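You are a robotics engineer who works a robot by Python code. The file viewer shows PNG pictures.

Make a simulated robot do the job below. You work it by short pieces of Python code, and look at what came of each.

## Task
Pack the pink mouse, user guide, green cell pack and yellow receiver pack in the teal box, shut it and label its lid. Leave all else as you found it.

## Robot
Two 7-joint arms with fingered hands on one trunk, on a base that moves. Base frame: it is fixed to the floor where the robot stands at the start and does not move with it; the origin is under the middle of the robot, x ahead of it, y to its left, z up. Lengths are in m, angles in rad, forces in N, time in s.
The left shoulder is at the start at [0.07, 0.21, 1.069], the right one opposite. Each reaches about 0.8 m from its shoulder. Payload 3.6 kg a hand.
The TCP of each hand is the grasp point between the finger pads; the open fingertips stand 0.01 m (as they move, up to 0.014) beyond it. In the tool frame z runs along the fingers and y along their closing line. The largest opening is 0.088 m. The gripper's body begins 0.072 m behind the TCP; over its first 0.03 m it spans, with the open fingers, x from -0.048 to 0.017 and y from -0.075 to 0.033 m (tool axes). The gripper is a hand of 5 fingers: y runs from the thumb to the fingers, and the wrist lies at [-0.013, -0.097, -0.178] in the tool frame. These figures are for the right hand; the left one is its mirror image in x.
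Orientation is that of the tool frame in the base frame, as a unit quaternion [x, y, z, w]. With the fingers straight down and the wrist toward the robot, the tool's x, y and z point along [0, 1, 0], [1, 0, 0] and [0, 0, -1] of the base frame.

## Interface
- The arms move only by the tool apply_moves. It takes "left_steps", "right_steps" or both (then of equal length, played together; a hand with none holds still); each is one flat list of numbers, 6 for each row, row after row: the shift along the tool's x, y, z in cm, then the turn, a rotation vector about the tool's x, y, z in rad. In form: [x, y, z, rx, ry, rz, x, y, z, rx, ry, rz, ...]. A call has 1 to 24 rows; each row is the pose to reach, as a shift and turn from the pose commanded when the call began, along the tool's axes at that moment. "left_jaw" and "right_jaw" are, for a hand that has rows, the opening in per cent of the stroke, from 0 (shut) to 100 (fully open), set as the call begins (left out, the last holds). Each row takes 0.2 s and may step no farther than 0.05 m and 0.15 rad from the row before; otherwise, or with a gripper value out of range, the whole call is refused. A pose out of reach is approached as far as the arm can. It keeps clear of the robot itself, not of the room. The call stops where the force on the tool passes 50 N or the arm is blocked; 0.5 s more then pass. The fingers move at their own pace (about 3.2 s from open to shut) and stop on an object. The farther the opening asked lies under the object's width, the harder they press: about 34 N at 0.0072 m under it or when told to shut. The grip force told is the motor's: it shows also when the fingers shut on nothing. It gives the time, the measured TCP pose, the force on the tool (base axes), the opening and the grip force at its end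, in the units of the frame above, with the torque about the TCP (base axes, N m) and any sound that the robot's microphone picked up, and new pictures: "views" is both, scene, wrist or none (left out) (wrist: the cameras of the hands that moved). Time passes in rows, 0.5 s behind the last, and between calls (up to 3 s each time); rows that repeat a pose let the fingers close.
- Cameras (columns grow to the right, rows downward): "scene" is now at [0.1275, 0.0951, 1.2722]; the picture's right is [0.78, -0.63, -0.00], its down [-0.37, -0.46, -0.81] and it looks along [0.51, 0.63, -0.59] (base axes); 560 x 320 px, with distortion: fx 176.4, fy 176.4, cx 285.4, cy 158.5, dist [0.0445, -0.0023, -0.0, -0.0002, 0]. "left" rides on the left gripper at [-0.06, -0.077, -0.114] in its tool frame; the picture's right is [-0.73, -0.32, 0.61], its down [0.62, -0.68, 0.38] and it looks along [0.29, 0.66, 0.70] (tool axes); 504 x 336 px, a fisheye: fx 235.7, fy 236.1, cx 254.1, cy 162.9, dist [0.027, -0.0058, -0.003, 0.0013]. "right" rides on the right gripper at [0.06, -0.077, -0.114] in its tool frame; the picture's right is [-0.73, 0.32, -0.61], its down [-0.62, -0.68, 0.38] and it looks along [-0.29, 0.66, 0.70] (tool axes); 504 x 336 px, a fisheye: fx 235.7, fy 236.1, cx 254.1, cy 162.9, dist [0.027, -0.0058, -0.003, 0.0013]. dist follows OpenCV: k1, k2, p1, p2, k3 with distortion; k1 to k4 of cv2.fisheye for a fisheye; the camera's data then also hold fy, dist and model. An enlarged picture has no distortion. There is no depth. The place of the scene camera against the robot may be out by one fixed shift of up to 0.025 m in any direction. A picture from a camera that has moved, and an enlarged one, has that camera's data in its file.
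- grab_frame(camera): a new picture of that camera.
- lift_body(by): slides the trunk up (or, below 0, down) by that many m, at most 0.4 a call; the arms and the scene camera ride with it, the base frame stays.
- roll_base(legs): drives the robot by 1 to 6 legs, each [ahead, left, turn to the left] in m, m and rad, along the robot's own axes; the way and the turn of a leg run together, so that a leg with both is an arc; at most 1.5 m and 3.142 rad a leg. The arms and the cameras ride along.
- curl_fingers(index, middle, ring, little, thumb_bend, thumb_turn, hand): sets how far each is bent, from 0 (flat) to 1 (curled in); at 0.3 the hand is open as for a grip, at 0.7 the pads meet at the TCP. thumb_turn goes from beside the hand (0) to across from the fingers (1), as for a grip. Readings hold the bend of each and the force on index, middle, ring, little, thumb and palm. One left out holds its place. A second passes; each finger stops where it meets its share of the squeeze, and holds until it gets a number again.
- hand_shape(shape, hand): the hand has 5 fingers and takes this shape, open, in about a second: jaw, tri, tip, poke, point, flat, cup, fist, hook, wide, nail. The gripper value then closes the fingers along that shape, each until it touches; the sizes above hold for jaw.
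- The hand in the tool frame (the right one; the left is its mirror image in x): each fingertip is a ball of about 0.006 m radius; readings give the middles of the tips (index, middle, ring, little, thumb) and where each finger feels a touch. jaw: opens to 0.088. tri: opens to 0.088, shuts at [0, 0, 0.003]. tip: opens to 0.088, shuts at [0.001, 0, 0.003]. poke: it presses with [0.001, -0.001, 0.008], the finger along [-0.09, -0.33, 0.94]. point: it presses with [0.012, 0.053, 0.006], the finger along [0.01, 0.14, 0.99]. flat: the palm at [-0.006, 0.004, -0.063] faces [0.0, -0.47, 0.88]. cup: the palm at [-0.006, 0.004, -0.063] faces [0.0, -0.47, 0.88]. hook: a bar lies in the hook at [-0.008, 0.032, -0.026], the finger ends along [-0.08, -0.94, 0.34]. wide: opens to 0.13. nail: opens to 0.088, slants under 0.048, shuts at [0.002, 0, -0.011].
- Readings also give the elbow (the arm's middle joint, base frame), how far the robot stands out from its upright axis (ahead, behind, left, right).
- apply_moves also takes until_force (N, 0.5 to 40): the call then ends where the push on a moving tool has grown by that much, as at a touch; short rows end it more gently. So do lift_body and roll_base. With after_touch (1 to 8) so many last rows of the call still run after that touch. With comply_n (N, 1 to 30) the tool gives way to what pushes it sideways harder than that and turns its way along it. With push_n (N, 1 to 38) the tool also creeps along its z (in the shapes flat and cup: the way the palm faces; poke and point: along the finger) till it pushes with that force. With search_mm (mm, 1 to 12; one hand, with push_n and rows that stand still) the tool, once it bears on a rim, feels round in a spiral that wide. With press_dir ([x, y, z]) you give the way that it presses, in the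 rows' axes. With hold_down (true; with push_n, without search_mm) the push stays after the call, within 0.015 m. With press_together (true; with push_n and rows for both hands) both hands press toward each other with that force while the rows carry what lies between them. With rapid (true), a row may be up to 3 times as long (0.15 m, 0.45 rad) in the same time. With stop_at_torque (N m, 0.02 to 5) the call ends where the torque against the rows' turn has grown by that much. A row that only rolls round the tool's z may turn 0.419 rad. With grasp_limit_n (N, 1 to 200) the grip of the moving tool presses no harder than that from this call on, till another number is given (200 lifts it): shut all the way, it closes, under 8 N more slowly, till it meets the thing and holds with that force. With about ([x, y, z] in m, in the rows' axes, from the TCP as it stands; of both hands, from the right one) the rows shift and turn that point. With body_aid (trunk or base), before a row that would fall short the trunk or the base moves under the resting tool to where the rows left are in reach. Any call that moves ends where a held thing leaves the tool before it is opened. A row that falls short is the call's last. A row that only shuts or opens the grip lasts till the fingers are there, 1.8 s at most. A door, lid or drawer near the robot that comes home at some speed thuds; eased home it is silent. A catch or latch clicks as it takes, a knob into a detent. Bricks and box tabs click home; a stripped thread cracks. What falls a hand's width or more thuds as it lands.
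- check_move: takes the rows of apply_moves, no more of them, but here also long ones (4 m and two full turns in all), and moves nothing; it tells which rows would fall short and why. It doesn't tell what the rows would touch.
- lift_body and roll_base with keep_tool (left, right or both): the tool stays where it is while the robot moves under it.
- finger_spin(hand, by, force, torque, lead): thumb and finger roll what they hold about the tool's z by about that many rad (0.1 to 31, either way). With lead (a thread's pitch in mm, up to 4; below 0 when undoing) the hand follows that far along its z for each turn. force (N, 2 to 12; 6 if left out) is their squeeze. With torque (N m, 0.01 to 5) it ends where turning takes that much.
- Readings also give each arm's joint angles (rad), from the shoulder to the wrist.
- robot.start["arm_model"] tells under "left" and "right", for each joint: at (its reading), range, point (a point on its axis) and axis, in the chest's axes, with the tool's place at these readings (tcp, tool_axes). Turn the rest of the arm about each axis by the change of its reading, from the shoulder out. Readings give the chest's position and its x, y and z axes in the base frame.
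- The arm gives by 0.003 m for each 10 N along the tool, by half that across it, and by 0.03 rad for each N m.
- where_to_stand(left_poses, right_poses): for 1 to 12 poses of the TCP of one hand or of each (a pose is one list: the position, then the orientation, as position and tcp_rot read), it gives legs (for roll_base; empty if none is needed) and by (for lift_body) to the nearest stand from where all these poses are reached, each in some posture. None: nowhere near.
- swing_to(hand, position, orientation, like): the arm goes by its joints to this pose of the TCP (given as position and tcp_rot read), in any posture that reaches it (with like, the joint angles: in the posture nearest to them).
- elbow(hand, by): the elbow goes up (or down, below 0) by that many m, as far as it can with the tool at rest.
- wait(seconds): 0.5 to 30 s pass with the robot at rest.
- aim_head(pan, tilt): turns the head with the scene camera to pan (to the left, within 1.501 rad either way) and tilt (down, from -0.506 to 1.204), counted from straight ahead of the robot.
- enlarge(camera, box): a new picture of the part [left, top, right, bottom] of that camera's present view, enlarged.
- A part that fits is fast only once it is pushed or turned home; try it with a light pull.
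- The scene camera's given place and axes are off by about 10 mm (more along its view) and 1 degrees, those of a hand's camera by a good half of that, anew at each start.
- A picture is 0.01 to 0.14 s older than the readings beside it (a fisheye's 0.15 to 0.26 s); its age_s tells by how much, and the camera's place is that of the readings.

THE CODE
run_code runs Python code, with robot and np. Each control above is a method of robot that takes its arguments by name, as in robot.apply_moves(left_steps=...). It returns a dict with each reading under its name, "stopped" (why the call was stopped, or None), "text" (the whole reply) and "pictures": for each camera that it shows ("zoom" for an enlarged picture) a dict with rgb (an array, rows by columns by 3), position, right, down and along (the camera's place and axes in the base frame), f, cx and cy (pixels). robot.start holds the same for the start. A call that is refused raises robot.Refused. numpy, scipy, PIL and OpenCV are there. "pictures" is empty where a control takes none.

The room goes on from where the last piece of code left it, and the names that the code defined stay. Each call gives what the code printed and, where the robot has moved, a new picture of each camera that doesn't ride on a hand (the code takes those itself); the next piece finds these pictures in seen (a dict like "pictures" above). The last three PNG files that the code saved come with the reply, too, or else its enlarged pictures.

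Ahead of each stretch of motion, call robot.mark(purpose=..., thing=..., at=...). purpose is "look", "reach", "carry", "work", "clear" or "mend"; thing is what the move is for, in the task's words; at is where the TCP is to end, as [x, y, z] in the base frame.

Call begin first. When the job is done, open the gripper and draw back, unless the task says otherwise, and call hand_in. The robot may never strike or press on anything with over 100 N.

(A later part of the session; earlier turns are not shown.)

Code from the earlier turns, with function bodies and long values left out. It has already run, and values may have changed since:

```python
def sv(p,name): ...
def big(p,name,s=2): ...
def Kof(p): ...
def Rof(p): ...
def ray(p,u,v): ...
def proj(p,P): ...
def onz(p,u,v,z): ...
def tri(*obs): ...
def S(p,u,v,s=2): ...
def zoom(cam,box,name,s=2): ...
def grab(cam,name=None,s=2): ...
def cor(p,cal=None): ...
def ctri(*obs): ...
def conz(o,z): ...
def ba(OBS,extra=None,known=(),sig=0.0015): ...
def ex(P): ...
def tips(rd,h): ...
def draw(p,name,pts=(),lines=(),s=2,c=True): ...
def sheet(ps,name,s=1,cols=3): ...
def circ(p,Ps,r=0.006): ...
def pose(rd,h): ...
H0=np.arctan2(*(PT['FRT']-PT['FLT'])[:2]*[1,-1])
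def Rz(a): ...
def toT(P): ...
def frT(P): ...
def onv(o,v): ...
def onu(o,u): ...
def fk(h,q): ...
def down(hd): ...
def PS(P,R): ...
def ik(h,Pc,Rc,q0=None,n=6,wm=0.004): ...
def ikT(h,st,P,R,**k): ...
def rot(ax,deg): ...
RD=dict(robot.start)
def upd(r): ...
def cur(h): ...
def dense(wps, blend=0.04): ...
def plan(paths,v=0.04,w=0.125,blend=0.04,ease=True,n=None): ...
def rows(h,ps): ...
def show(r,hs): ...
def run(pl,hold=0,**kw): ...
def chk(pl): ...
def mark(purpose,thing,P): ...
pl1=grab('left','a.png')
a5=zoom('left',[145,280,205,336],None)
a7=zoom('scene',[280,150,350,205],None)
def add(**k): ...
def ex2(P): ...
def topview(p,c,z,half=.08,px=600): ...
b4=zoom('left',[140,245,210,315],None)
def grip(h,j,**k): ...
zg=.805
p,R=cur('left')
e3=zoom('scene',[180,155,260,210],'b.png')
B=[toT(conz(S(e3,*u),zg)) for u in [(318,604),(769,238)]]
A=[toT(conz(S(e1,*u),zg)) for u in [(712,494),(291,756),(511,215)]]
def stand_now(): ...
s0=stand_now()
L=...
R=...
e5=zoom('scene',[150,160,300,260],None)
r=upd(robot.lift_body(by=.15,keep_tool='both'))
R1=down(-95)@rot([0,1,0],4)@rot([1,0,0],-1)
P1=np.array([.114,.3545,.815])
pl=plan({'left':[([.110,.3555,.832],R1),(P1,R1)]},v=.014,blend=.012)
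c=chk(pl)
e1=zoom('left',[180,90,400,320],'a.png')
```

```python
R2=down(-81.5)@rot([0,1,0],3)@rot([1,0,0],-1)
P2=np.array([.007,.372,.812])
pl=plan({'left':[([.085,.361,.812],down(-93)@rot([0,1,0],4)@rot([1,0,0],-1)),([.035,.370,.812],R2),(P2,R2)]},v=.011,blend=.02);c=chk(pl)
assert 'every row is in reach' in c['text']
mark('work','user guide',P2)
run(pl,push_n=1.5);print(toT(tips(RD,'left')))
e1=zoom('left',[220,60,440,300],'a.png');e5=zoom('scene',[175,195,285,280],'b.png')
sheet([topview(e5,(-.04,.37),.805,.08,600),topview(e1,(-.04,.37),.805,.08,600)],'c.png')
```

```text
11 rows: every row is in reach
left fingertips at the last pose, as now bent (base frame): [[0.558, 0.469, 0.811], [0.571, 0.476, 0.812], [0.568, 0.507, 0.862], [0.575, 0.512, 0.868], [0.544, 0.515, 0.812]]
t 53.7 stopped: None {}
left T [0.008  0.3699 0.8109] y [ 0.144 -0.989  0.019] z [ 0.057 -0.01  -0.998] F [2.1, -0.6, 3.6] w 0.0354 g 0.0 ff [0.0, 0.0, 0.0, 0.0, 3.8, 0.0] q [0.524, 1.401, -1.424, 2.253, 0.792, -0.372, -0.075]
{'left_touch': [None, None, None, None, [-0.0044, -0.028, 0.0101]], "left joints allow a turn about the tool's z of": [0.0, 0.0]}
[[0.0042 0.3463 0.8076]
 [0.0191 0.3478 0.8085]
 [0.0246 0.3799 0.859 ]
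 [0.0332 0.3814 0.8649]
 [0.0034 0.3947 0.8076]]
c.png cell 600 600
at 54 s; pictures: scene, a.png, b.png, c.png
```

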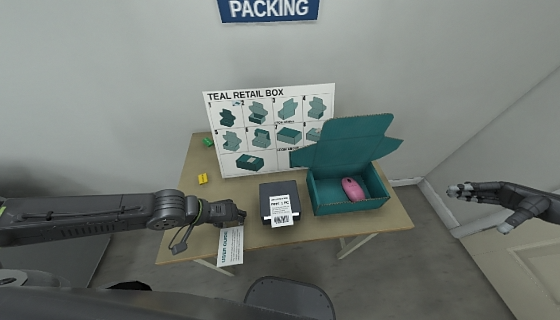

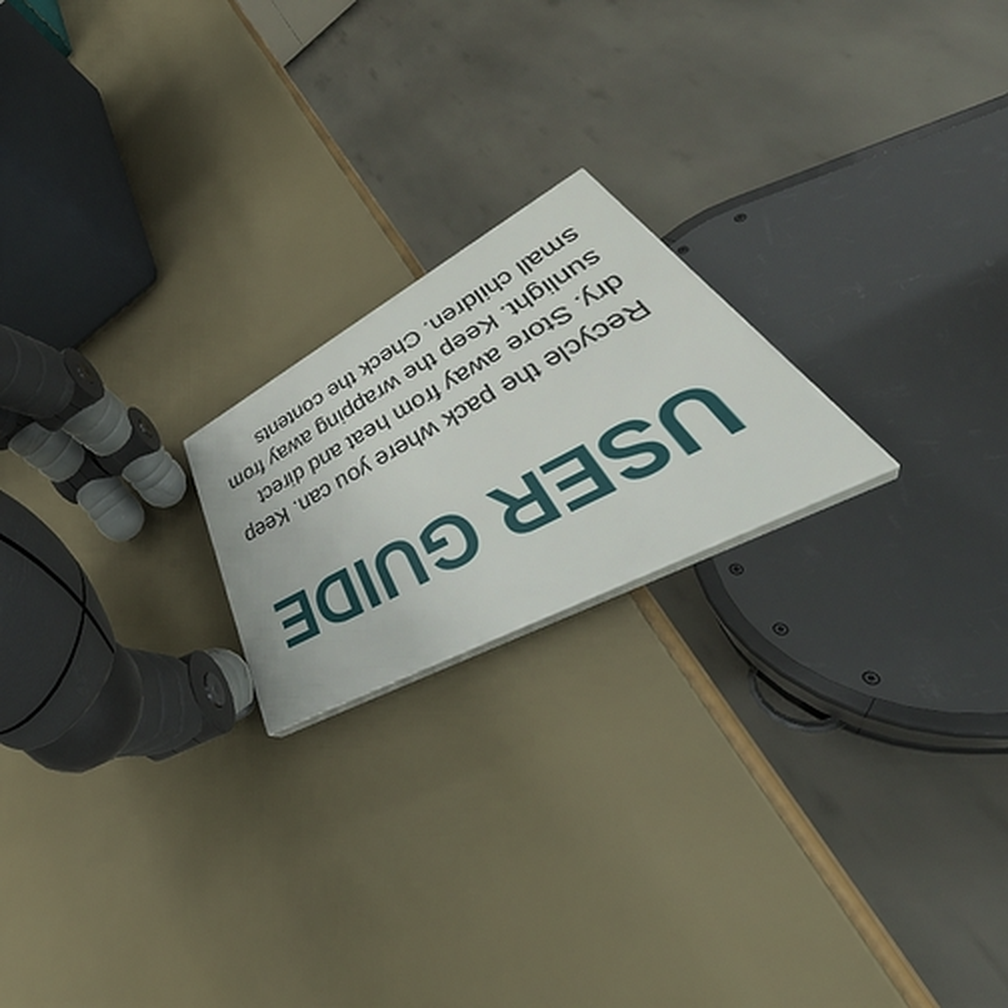

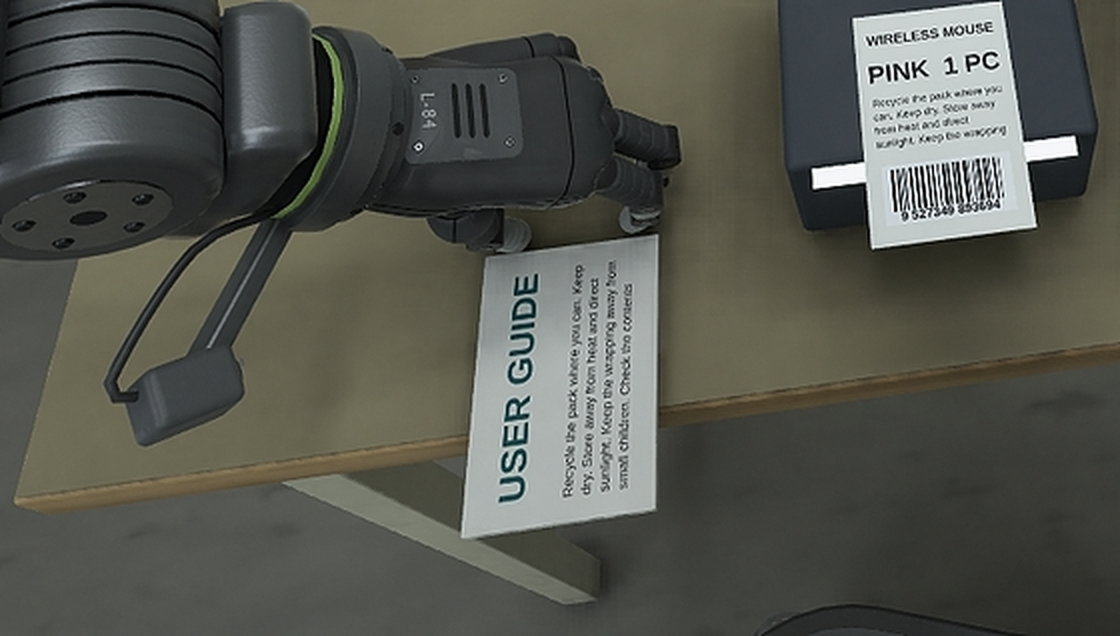

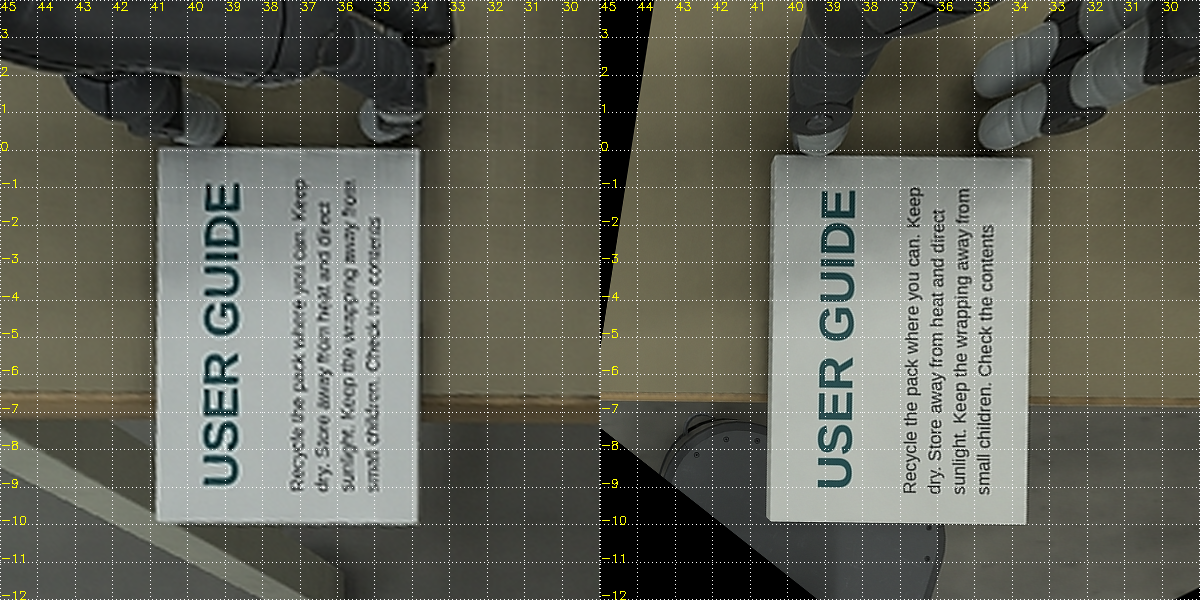

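```python
R3=down(-90.5)@rot([1,0,0],-1.3)
P3=np.array([-.0835,.373,.824])
pl=plan({'left':[([.013,.370,.835],R2),([-.07,.373,.835],R3),(P3,R3)]},v=.016,blend=.02);c=chk(pl)
assert 'every row is in reach' in c['text']
mark('reach','user guide',P3)
run(pl,left_jaw=100);print(toT(tips(RD,'left')))
e1=zoom('left',[180,90,400,320],'a.png');e5=zoom('scene',[175,205,285,290],'b.png')
sheet([topview(e5,(-.04,.37),.805,.08,600),topview(e1,(-.04,.37),.805,.08,600)],'c.png')
```

```text
9 rows: every row is in reach
left fingertips at the last pose, as now bent (base frame): [[0.467, 0.445, 0.82], [0.48, 0.449, 0.82], [0.485, 0.482, 0.869], [0.493, 0.485, 0.874], [0.458, 0.492, 0.819]]
t 56.1 stopped: None {}
left T [-0.0862  0.3719  0.8235] y [-0.001 -1.     0.017] z [-0.005 -0.017 -1.   ] F [-0.2, -0.3, -0.6] w 0.0878 g 0.1 ff [0.0, 0.1, 0.0, 0.0, 0.0, 0.0] q [0.4, 1.477, -1.489, 2.44, 0.602, -0.38, -0.045]
{"left joints allow a turn about the tool's z of": [0.0, 0.0]}
[[-0.0937  0.3229  0.8223]
 [-0.08    0.3227  0.8202]
 [-0.0655  0.378   0.8695]
 [-0.0563  0.3794  0.8758]
 [-0.086   0.4226  0.8218]]
c.png cell 600 600
at 56 s; pictures: scene, a.png, b.png, c.png
```

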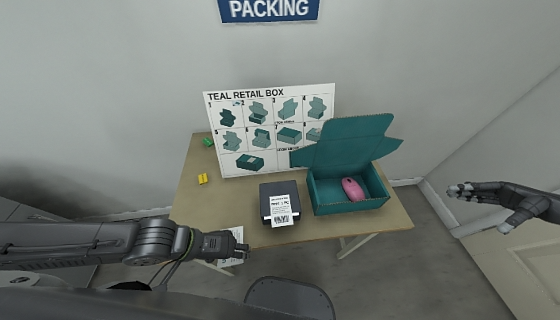

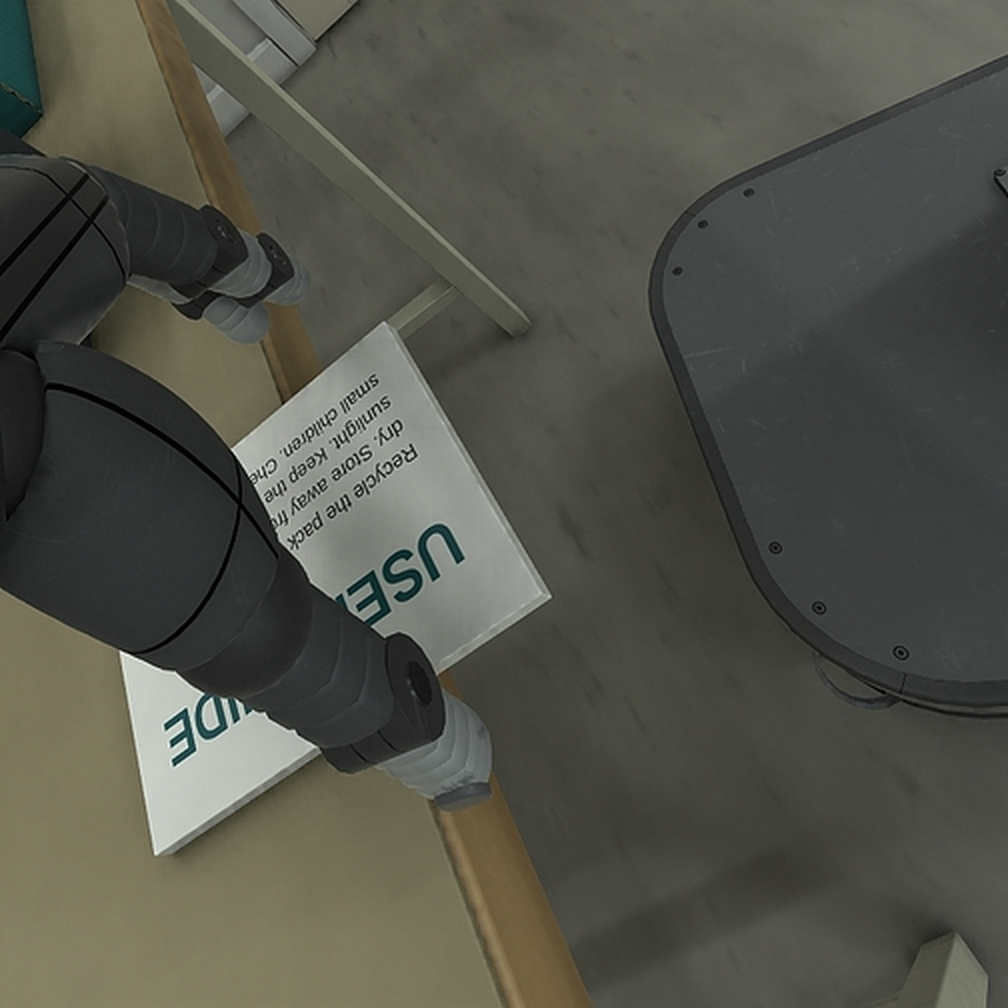

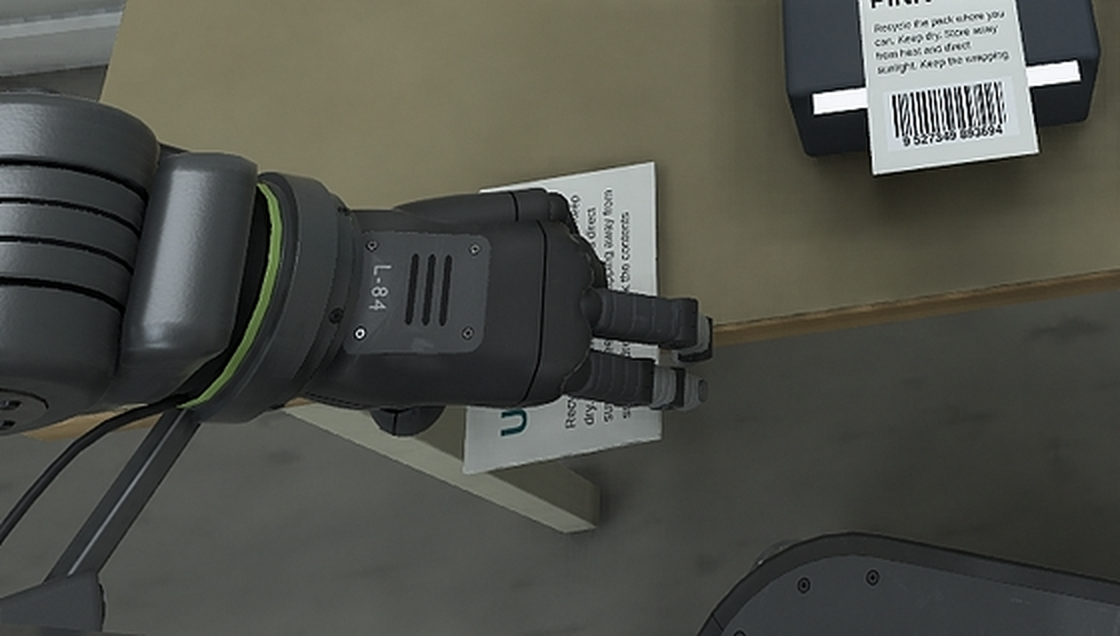

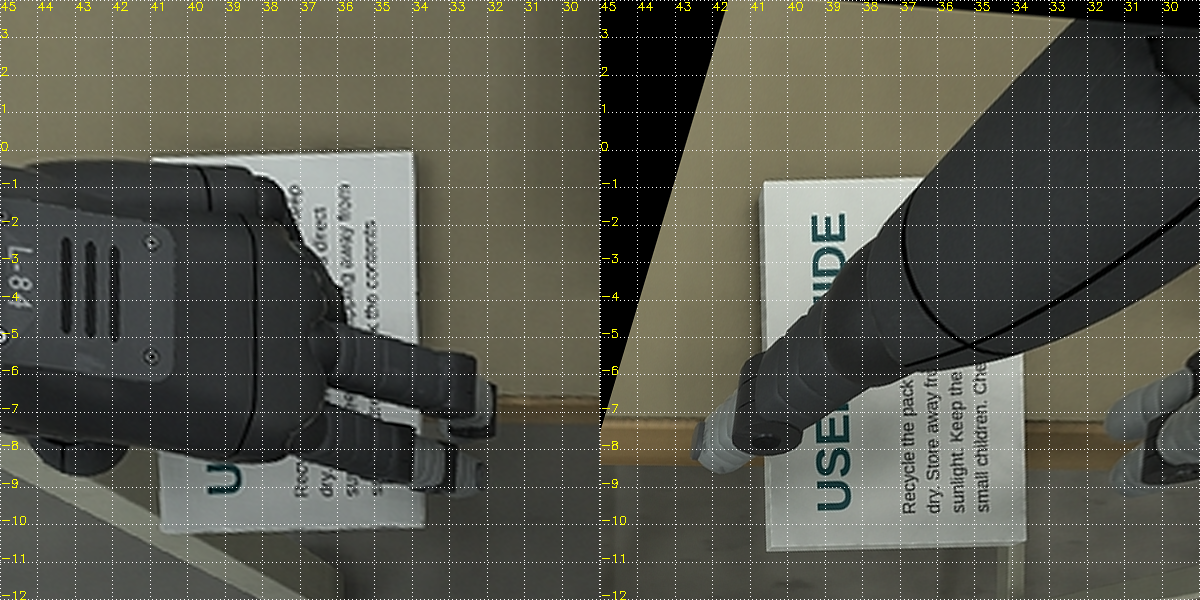

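```python
R3=down(-88.8)@rot([1,0,0],-1.3)
P3=np.array([-.085,.3735,.8052])
mark('reach','user guide',P3)
run(plan({'left':[(P3,R3)]},v=.006),left_jaw=92,until_force=3);print(toT(tips(RD,'left')))
if abs(cur('left')[0][2]-.8052)<.0013:
    r=upd(robot.apply_moves(left_steps=[0.]*6,left_jaw=0,grasp_limit_n=10));show(r,['left']);print(toT(tips(RD,'left')),RD['left_fingertips'])
e1=zoom('left',[180,90,400,320],'a.png');e5=zoom('scene',[175,205,285,290],'b.png');e6=zoom('right',[110,210,190,280],'c.png')
```

```text
t 57.6 stopped: None {}
left T [-0.0841  0.3757  0.8053] y [ 0.015 -1.     0.024] z [-0.001 -0.024 -1.   ] F [-0.2, 0.4, -0.3] w 0.0796 g 0.1 ff [0.1, 0.0, 0.0, 0.0, 0.0, 0.1] q [0.361, 1.445, -1.489, 2.375, 0.527, -0.332, 0.003]
{"left joints allow a turn about the tool's z of": [0.0, 0.0]}
[[-0.09    0.3297  0.8042]
 [-0.0758  0.3289  0.8023]
 [-0.0636  0.3825  0.8513]
 [-0.0545  0.3841  0.8577]
 [-0.0847  0.4224  0.8017]]
t 59.3 stopped: None {}
left T [-0.0841  0.3754  0.8051] y [ 0.015 -1.     0.024] z [-0.001 -0.024 -1.   ] F [-0.4, -0.6, 0.6] w 0.0646 g 9.4 ff [5.5, 4.5, 0.0, 0.1, 10.0, 0.0] q [0.36, 1.443, -1.489, 2.375, 0.525, -0.333, 0.005]
{'left_mean force': [0.14, -0.07, 0.21], 'left_touch': [[-0.0073, 0.0348, 0.0033], [0.0068, 0.0364, 0.0023], None, None, [-0.0007, -0.0349, 0.0028]], 'right_mean force': [-0.02, 0.12, -0.08], "left joints allow a turn about the tool's z of": [0.0, 0.0]}
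[[-0.0902  0.3367  0.8031]
 [-0.0768  0.3353  0.8033]
 [-0.0633  0.3827  0.8562]
 [-0.0539  0.3845  0.8611]
 [-0.0848  0.4141  0.8018]] [[-0.0066, 0.0386, 0.0029], [0.0068, 0.0402, 0.0028], [0.0209, -0.0057, -0.0513], [0.0303, -0.0073, -0.0562], [-0.0001, -0.0388, 0.0024]]
at 59 s; pictures: scene, a.png, b.png, c.png
```

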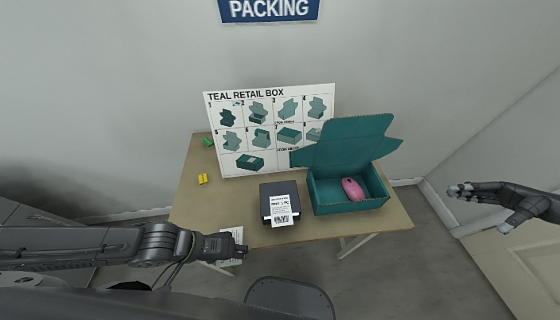

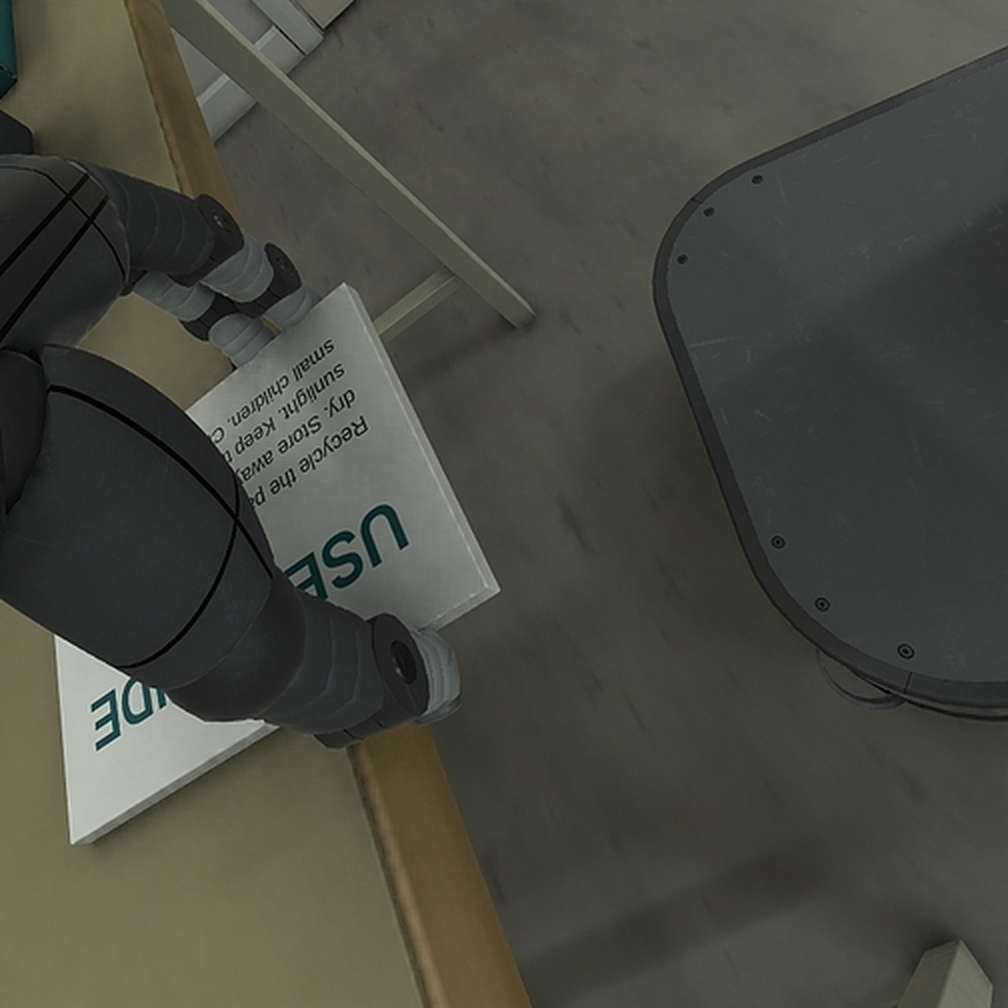

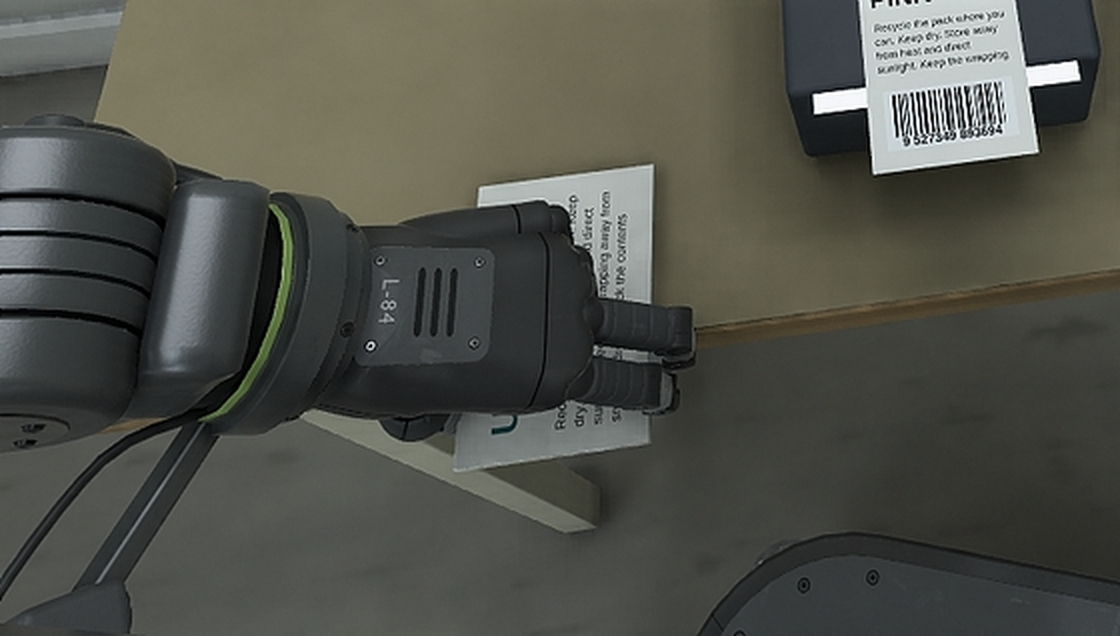

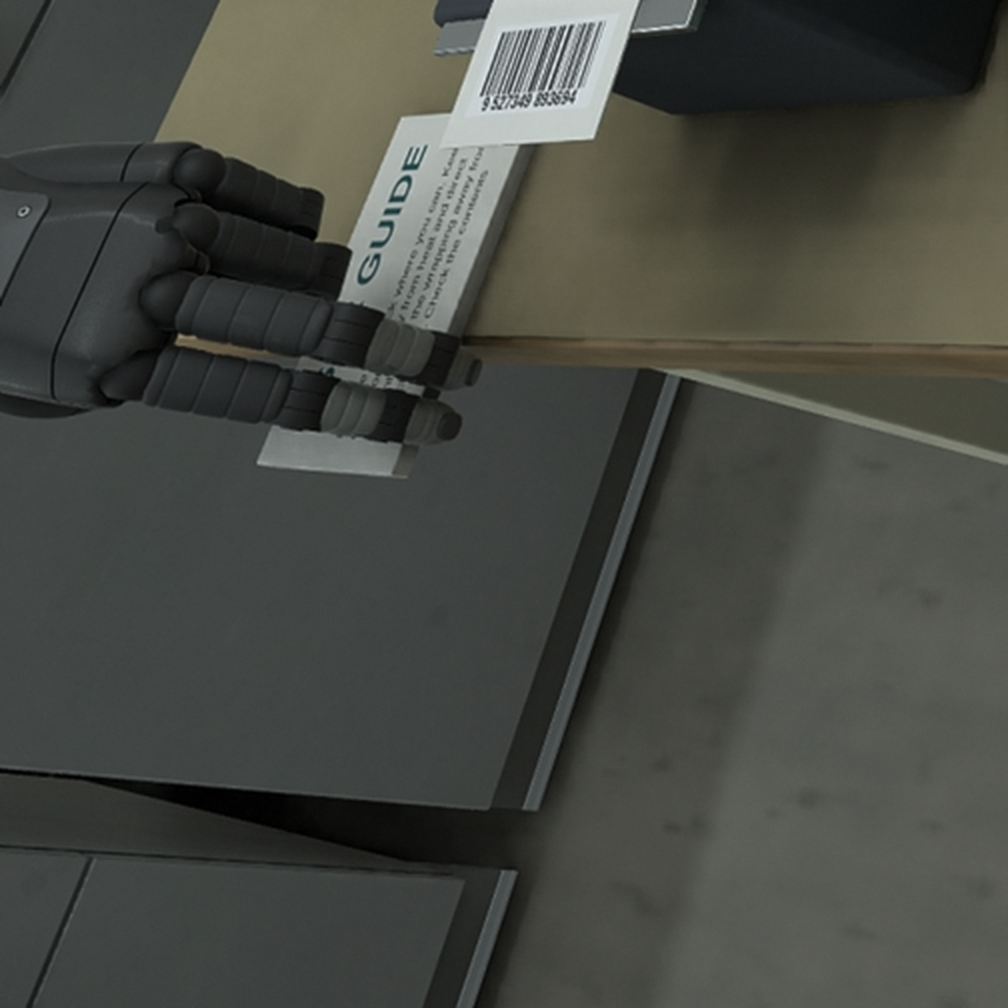

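```python
p,R=cur('left')
P4=np.array([.0,.37,.87])
pl=plan({'left':[(p+[0,0,.022],R),(P4,R)]},v=.015,blend=.008);c=chk(pl)
assert 'every row is in reach' in c['text']
mark('carry','user guide',P4)
run(pl)
e7=zoom('left',[180,90,400,320],'a.png');e5=zoom('scene',[175,150,400,280],'b.png')
```

```text
9 rows: every row is in reach
left fingertips at the last pose, as now bent (base frame): [[0.554, 0.451, 0.868], [0.568, 0.455, 0.868], [0.566, 0.504, 0.92], [0.575, 0.508, 0.925], [0.537, 0.528, 0.866]]
t 61.6 stopped: None {}
left T [0.0018 0.3709 0.8703] y [ 0.015 -1.     0.026] z [-0.004 -0.026 -1.   ] F [-0.3, -0.1, -0.4] w 0.0644 g 9.6 ff [5.4, 4.5, 0.0, 0.0, 10.0, 0.1] q [0.618, 1.511, -1.342, 2.358, 1.34, -0.497, -0.536]
{'left_touch': [[-0.0073, 0.0351, 0.0029], [0.0073, 0.0358, 0.0031], None, None, [-0.0003, -0.0353, 0.0032]], "left joints allow a turn about the tool's z of": [3.491, 0.0]}
at 62 s; pictures: scene, a.png, b.png
```

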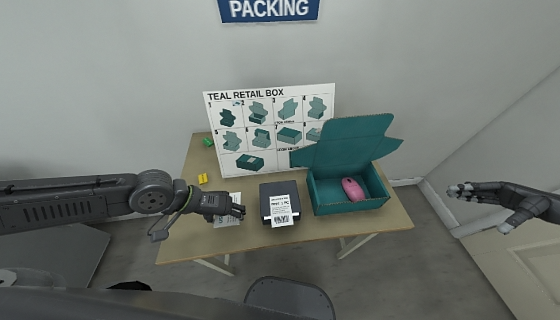

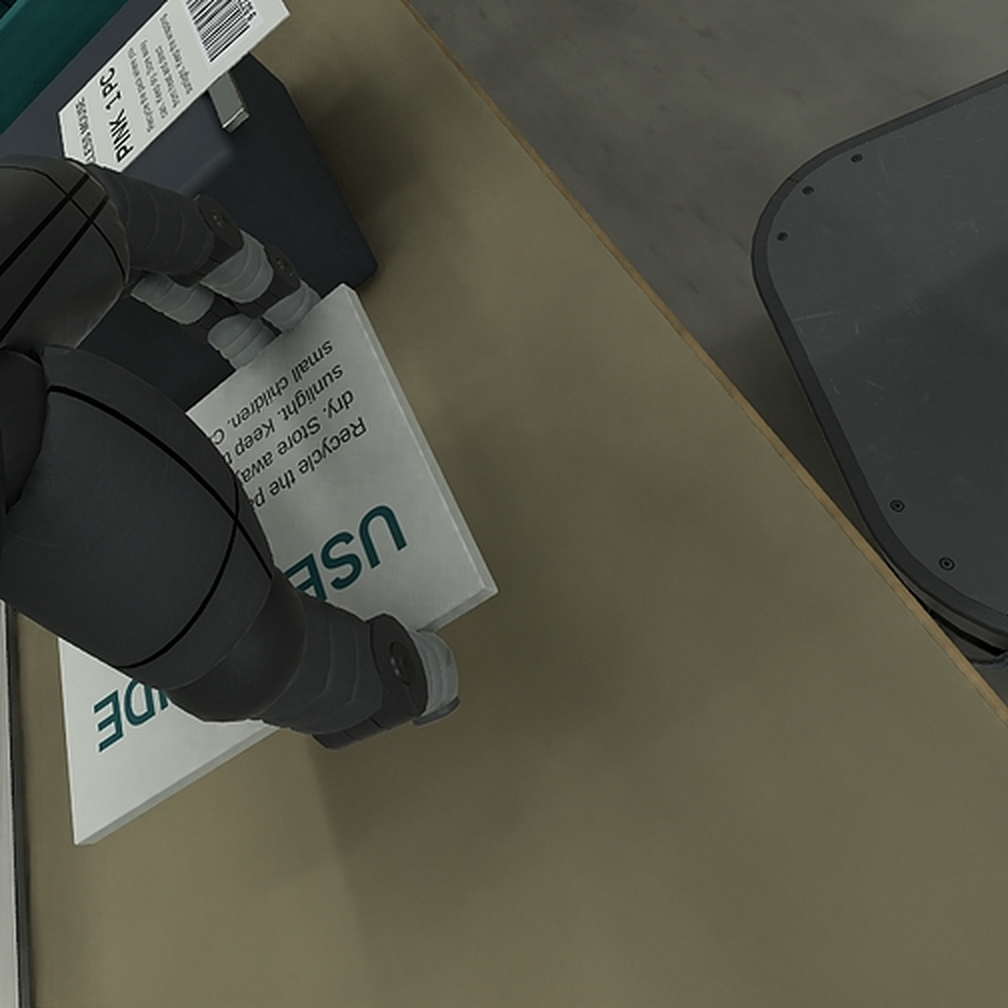

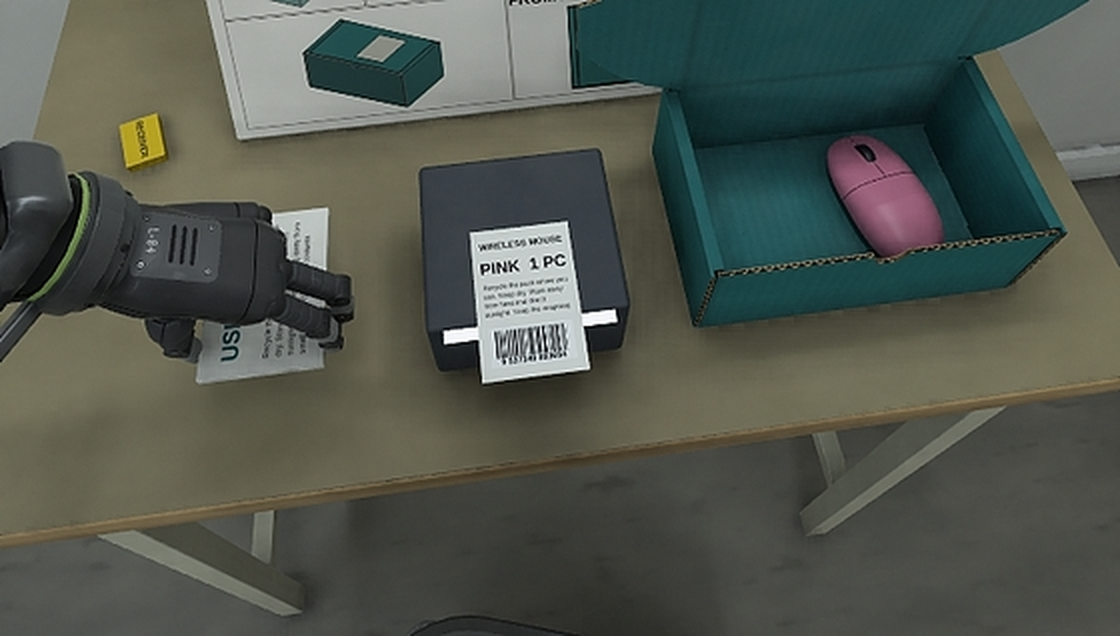

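```python
R5=down(-87.5)@rot([1,0,0],-1.3)
P5=np.array([.034,.042,.908])
pl=plan({'left':[([.025,.36,.93],R5),([.02,.08,.93],R5),(P5,R5)]},v=.028,blend=.04);c=chk(pl)
assert 'every row is in reach' in c['text']
mark('carry','user guide',P5)
run(pl)
e7=zoom('left',[180,60,440,320],'a.png');e5=zoom('scene',[290,135,410,225],'b.png')
z=cur('left')[0][2]
sheet([topview(e5,(.06,.03),z,.09,600),topview(e7,(.06,.03),z,.09,600),topview(e5,(.06,.03),.8845,.09,600),topview(e7,(.06,.03),.8845,.09,600)],'c.png',1,2)
```

```text
15 rows: every row is in reach
left fingertips at the last pose, as now bent (base frame): [[0.684, 0.148, 0.906], [0.698, 0.151, 0.906], [0.695, 0.2, 0.963], [0.704, 0.203, 0.967], [0.665, 0.223, 0.905]]
t 65.9 stopped: None {}
left T [0.0319 0.0426 0.9067] y [ 0.049 -0.998  0.027] z [ 0.007 -0.027 -1.   ] F [0.2, 0.2, -0.3] w 0.0651 g 9.8 ff [5.4, 4.0, 0.0, 0.0, 9.6, 0.0] q [0.934, 0.361, -1.314, 1.885, 0.874, -1.084, 0.194]
{'left_touch': [[-0.007, 0.0346, 0.003], [0.0071, 0.0364, 0.0037], None, None, [-0.0005, -0.0353, 0.0026]], "left joints allow a turn about the tool's z of": [2.094, -0.698]}
c.png cell 600 600
at 66 s; pictures: scene, a.png, b.png, c.png
```

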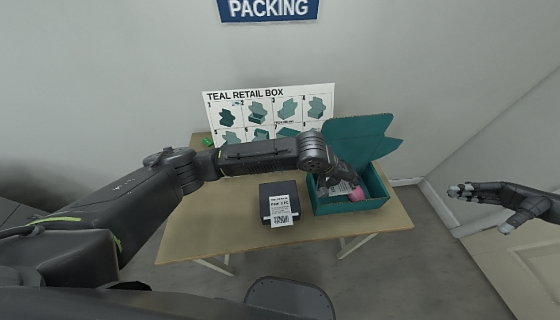

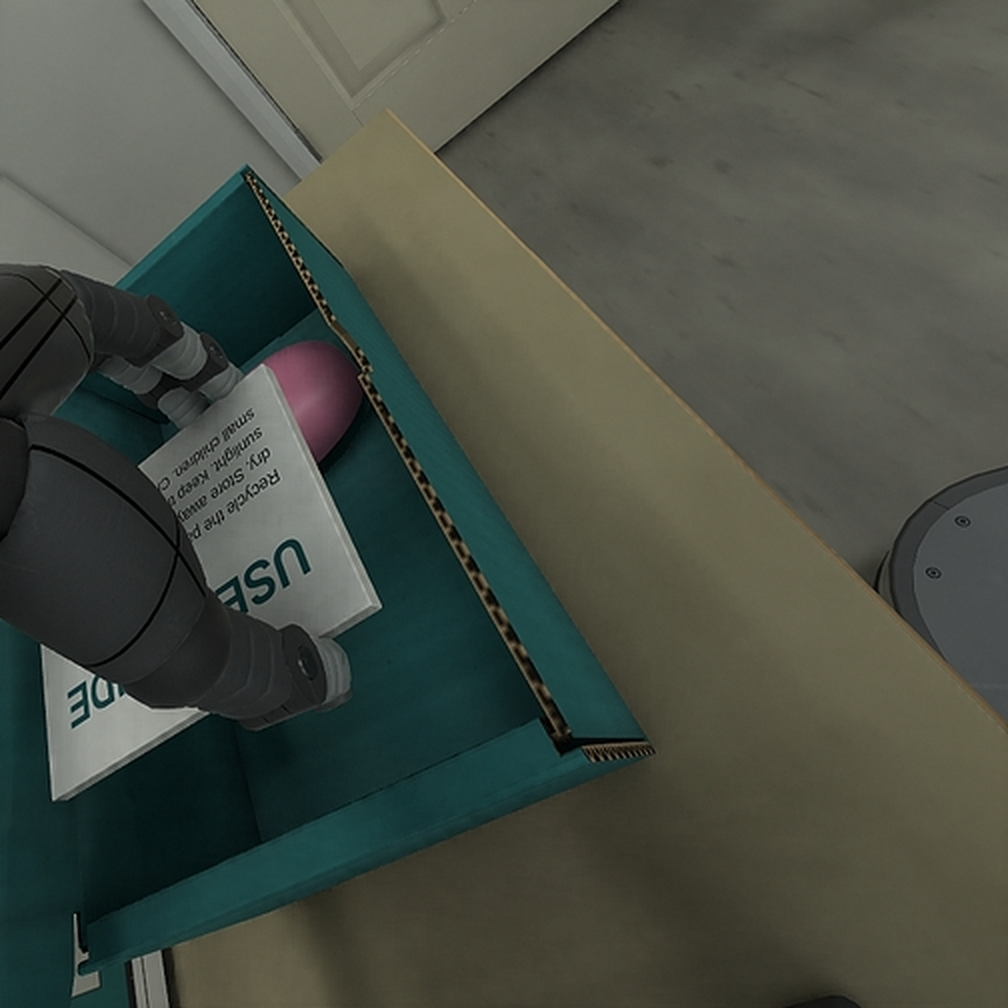

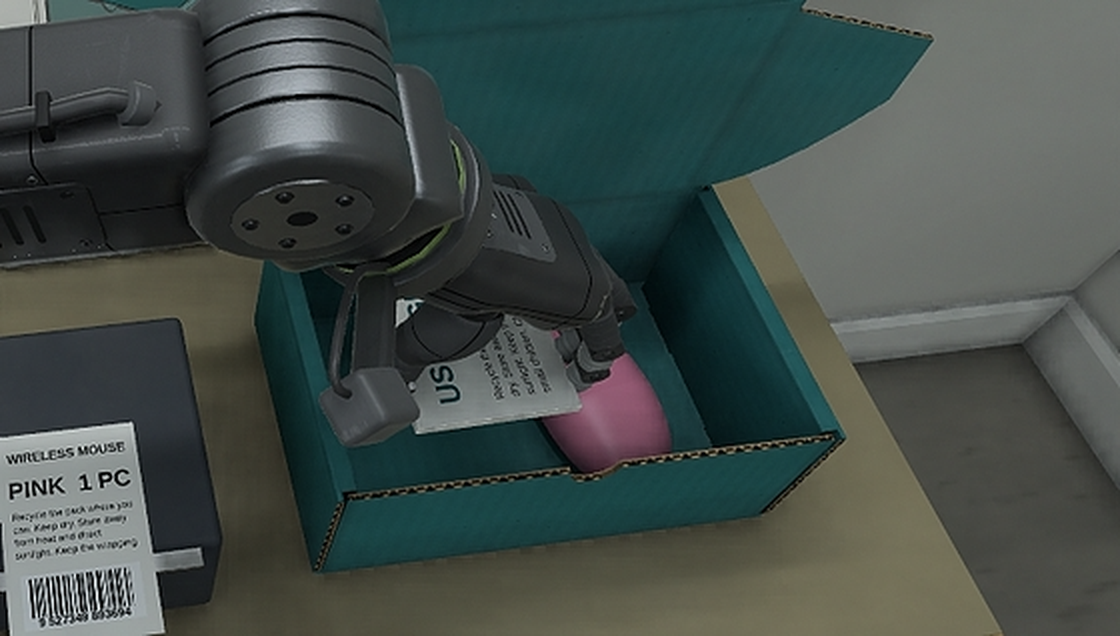

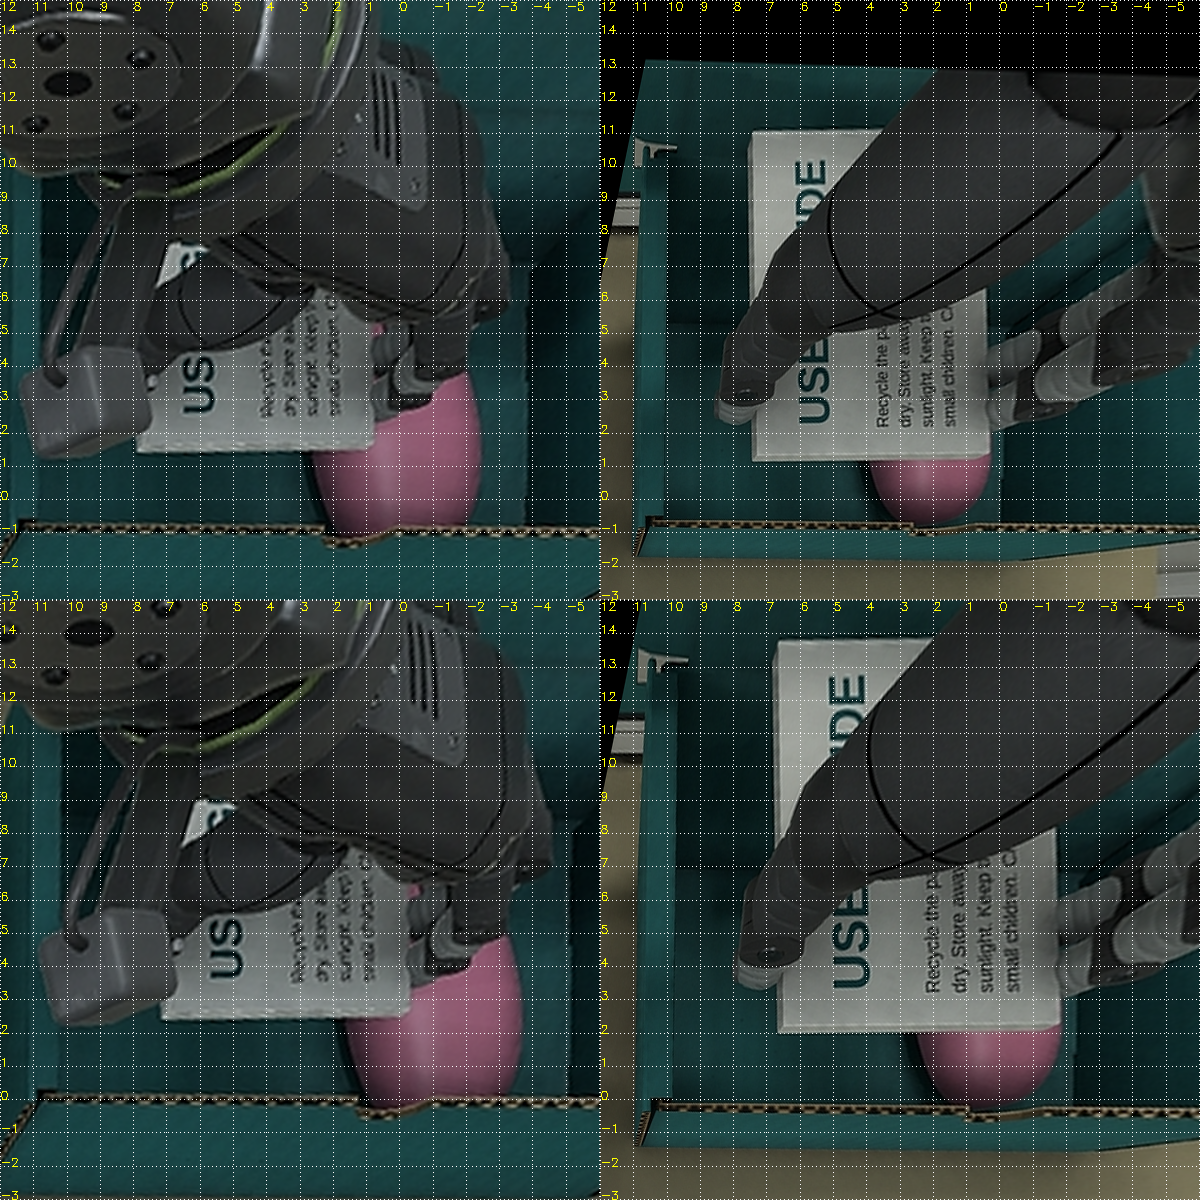

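```python
P6=np.array([.0415,.0425,.816])
pl=plan({'left':[([.040,.0425,.885],R5),(P6,R5)]},v=.013,blend=.012)
mark('carry','user guide',P6)
r=run(pl)
assert np.linalg.norm(r['left_contact_force'])<5
mark('clear','user guide',P6)
grip('left',85)
e7=zoom('left',[180,60,440,320],'a.png');e5=zoom('scene',[290,135,410,225],'b.png')
print('prop',toT(conz(S(pl1,335,552),.801)))
e8=zoom('scene',[180,120,250,195],None)
sheet([topview(a5,(.365,.49),.814,.06,400),topview(a7,(.365,.49),.814,.06,400),topview(e8,(.365,.49),.814,.06,400),topview(b4,(.19,.485),.811,.06,400),topview(a7,(.19,.485),.811,.06,400),topview(e8,(.19,.485),.811,.06,400)],'c.png',1,3)
```

```text
t 68.2 stopped: None {}
left T [0.0431 0.0426 0.8186] y [ 0.041 -0.999  0.021] z [ 0.003 -0.021 -1.   ] F [0.4, 0.9, -0.5] w 0.0639 g 10.3 ff [5.4, 4.5, 0.0, 0.0, 9.9, 0.0] q [0.831, 0.342, -1.395, 1.672, 0.829, -0.874, 0.065]
{'left_touch': [[-0.0069, 0.0346, 0.0029], [0.0063, 0.0364, 0.0027], None, None, [-0.0006, -0.0348, 0.0031]], "left joints allow a turn about the tool's z of": [1.745, -0.873]}
t 69.9 stopped: None {}
left T [0.0432 0.0431 0.8184] y [ 0.041 -0.999  0.021] z [ 0.003 -0.021 -1.   ] F [-0.2, 0.3, 0.6] w 0.074 g 0.0 ff [0.0, 0.0, 0.0, 0.1, 0.0, 0.0] q [0.829, 0.342, -1.395, 1.674, 0.829, -0.874, 0.065]
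{'left_mean force': [0.0, -0.18, -0.11], 'right_mean force': [0.01, -0.06, -0.21], "left joints allow a turn about the tool's z of": [1.745, -0.873]}
prop [0.3765 0.4087 0.801 ]
c.png cell 400 400
at 70 s; pictures: scene, a.png, b.png, c.png
```

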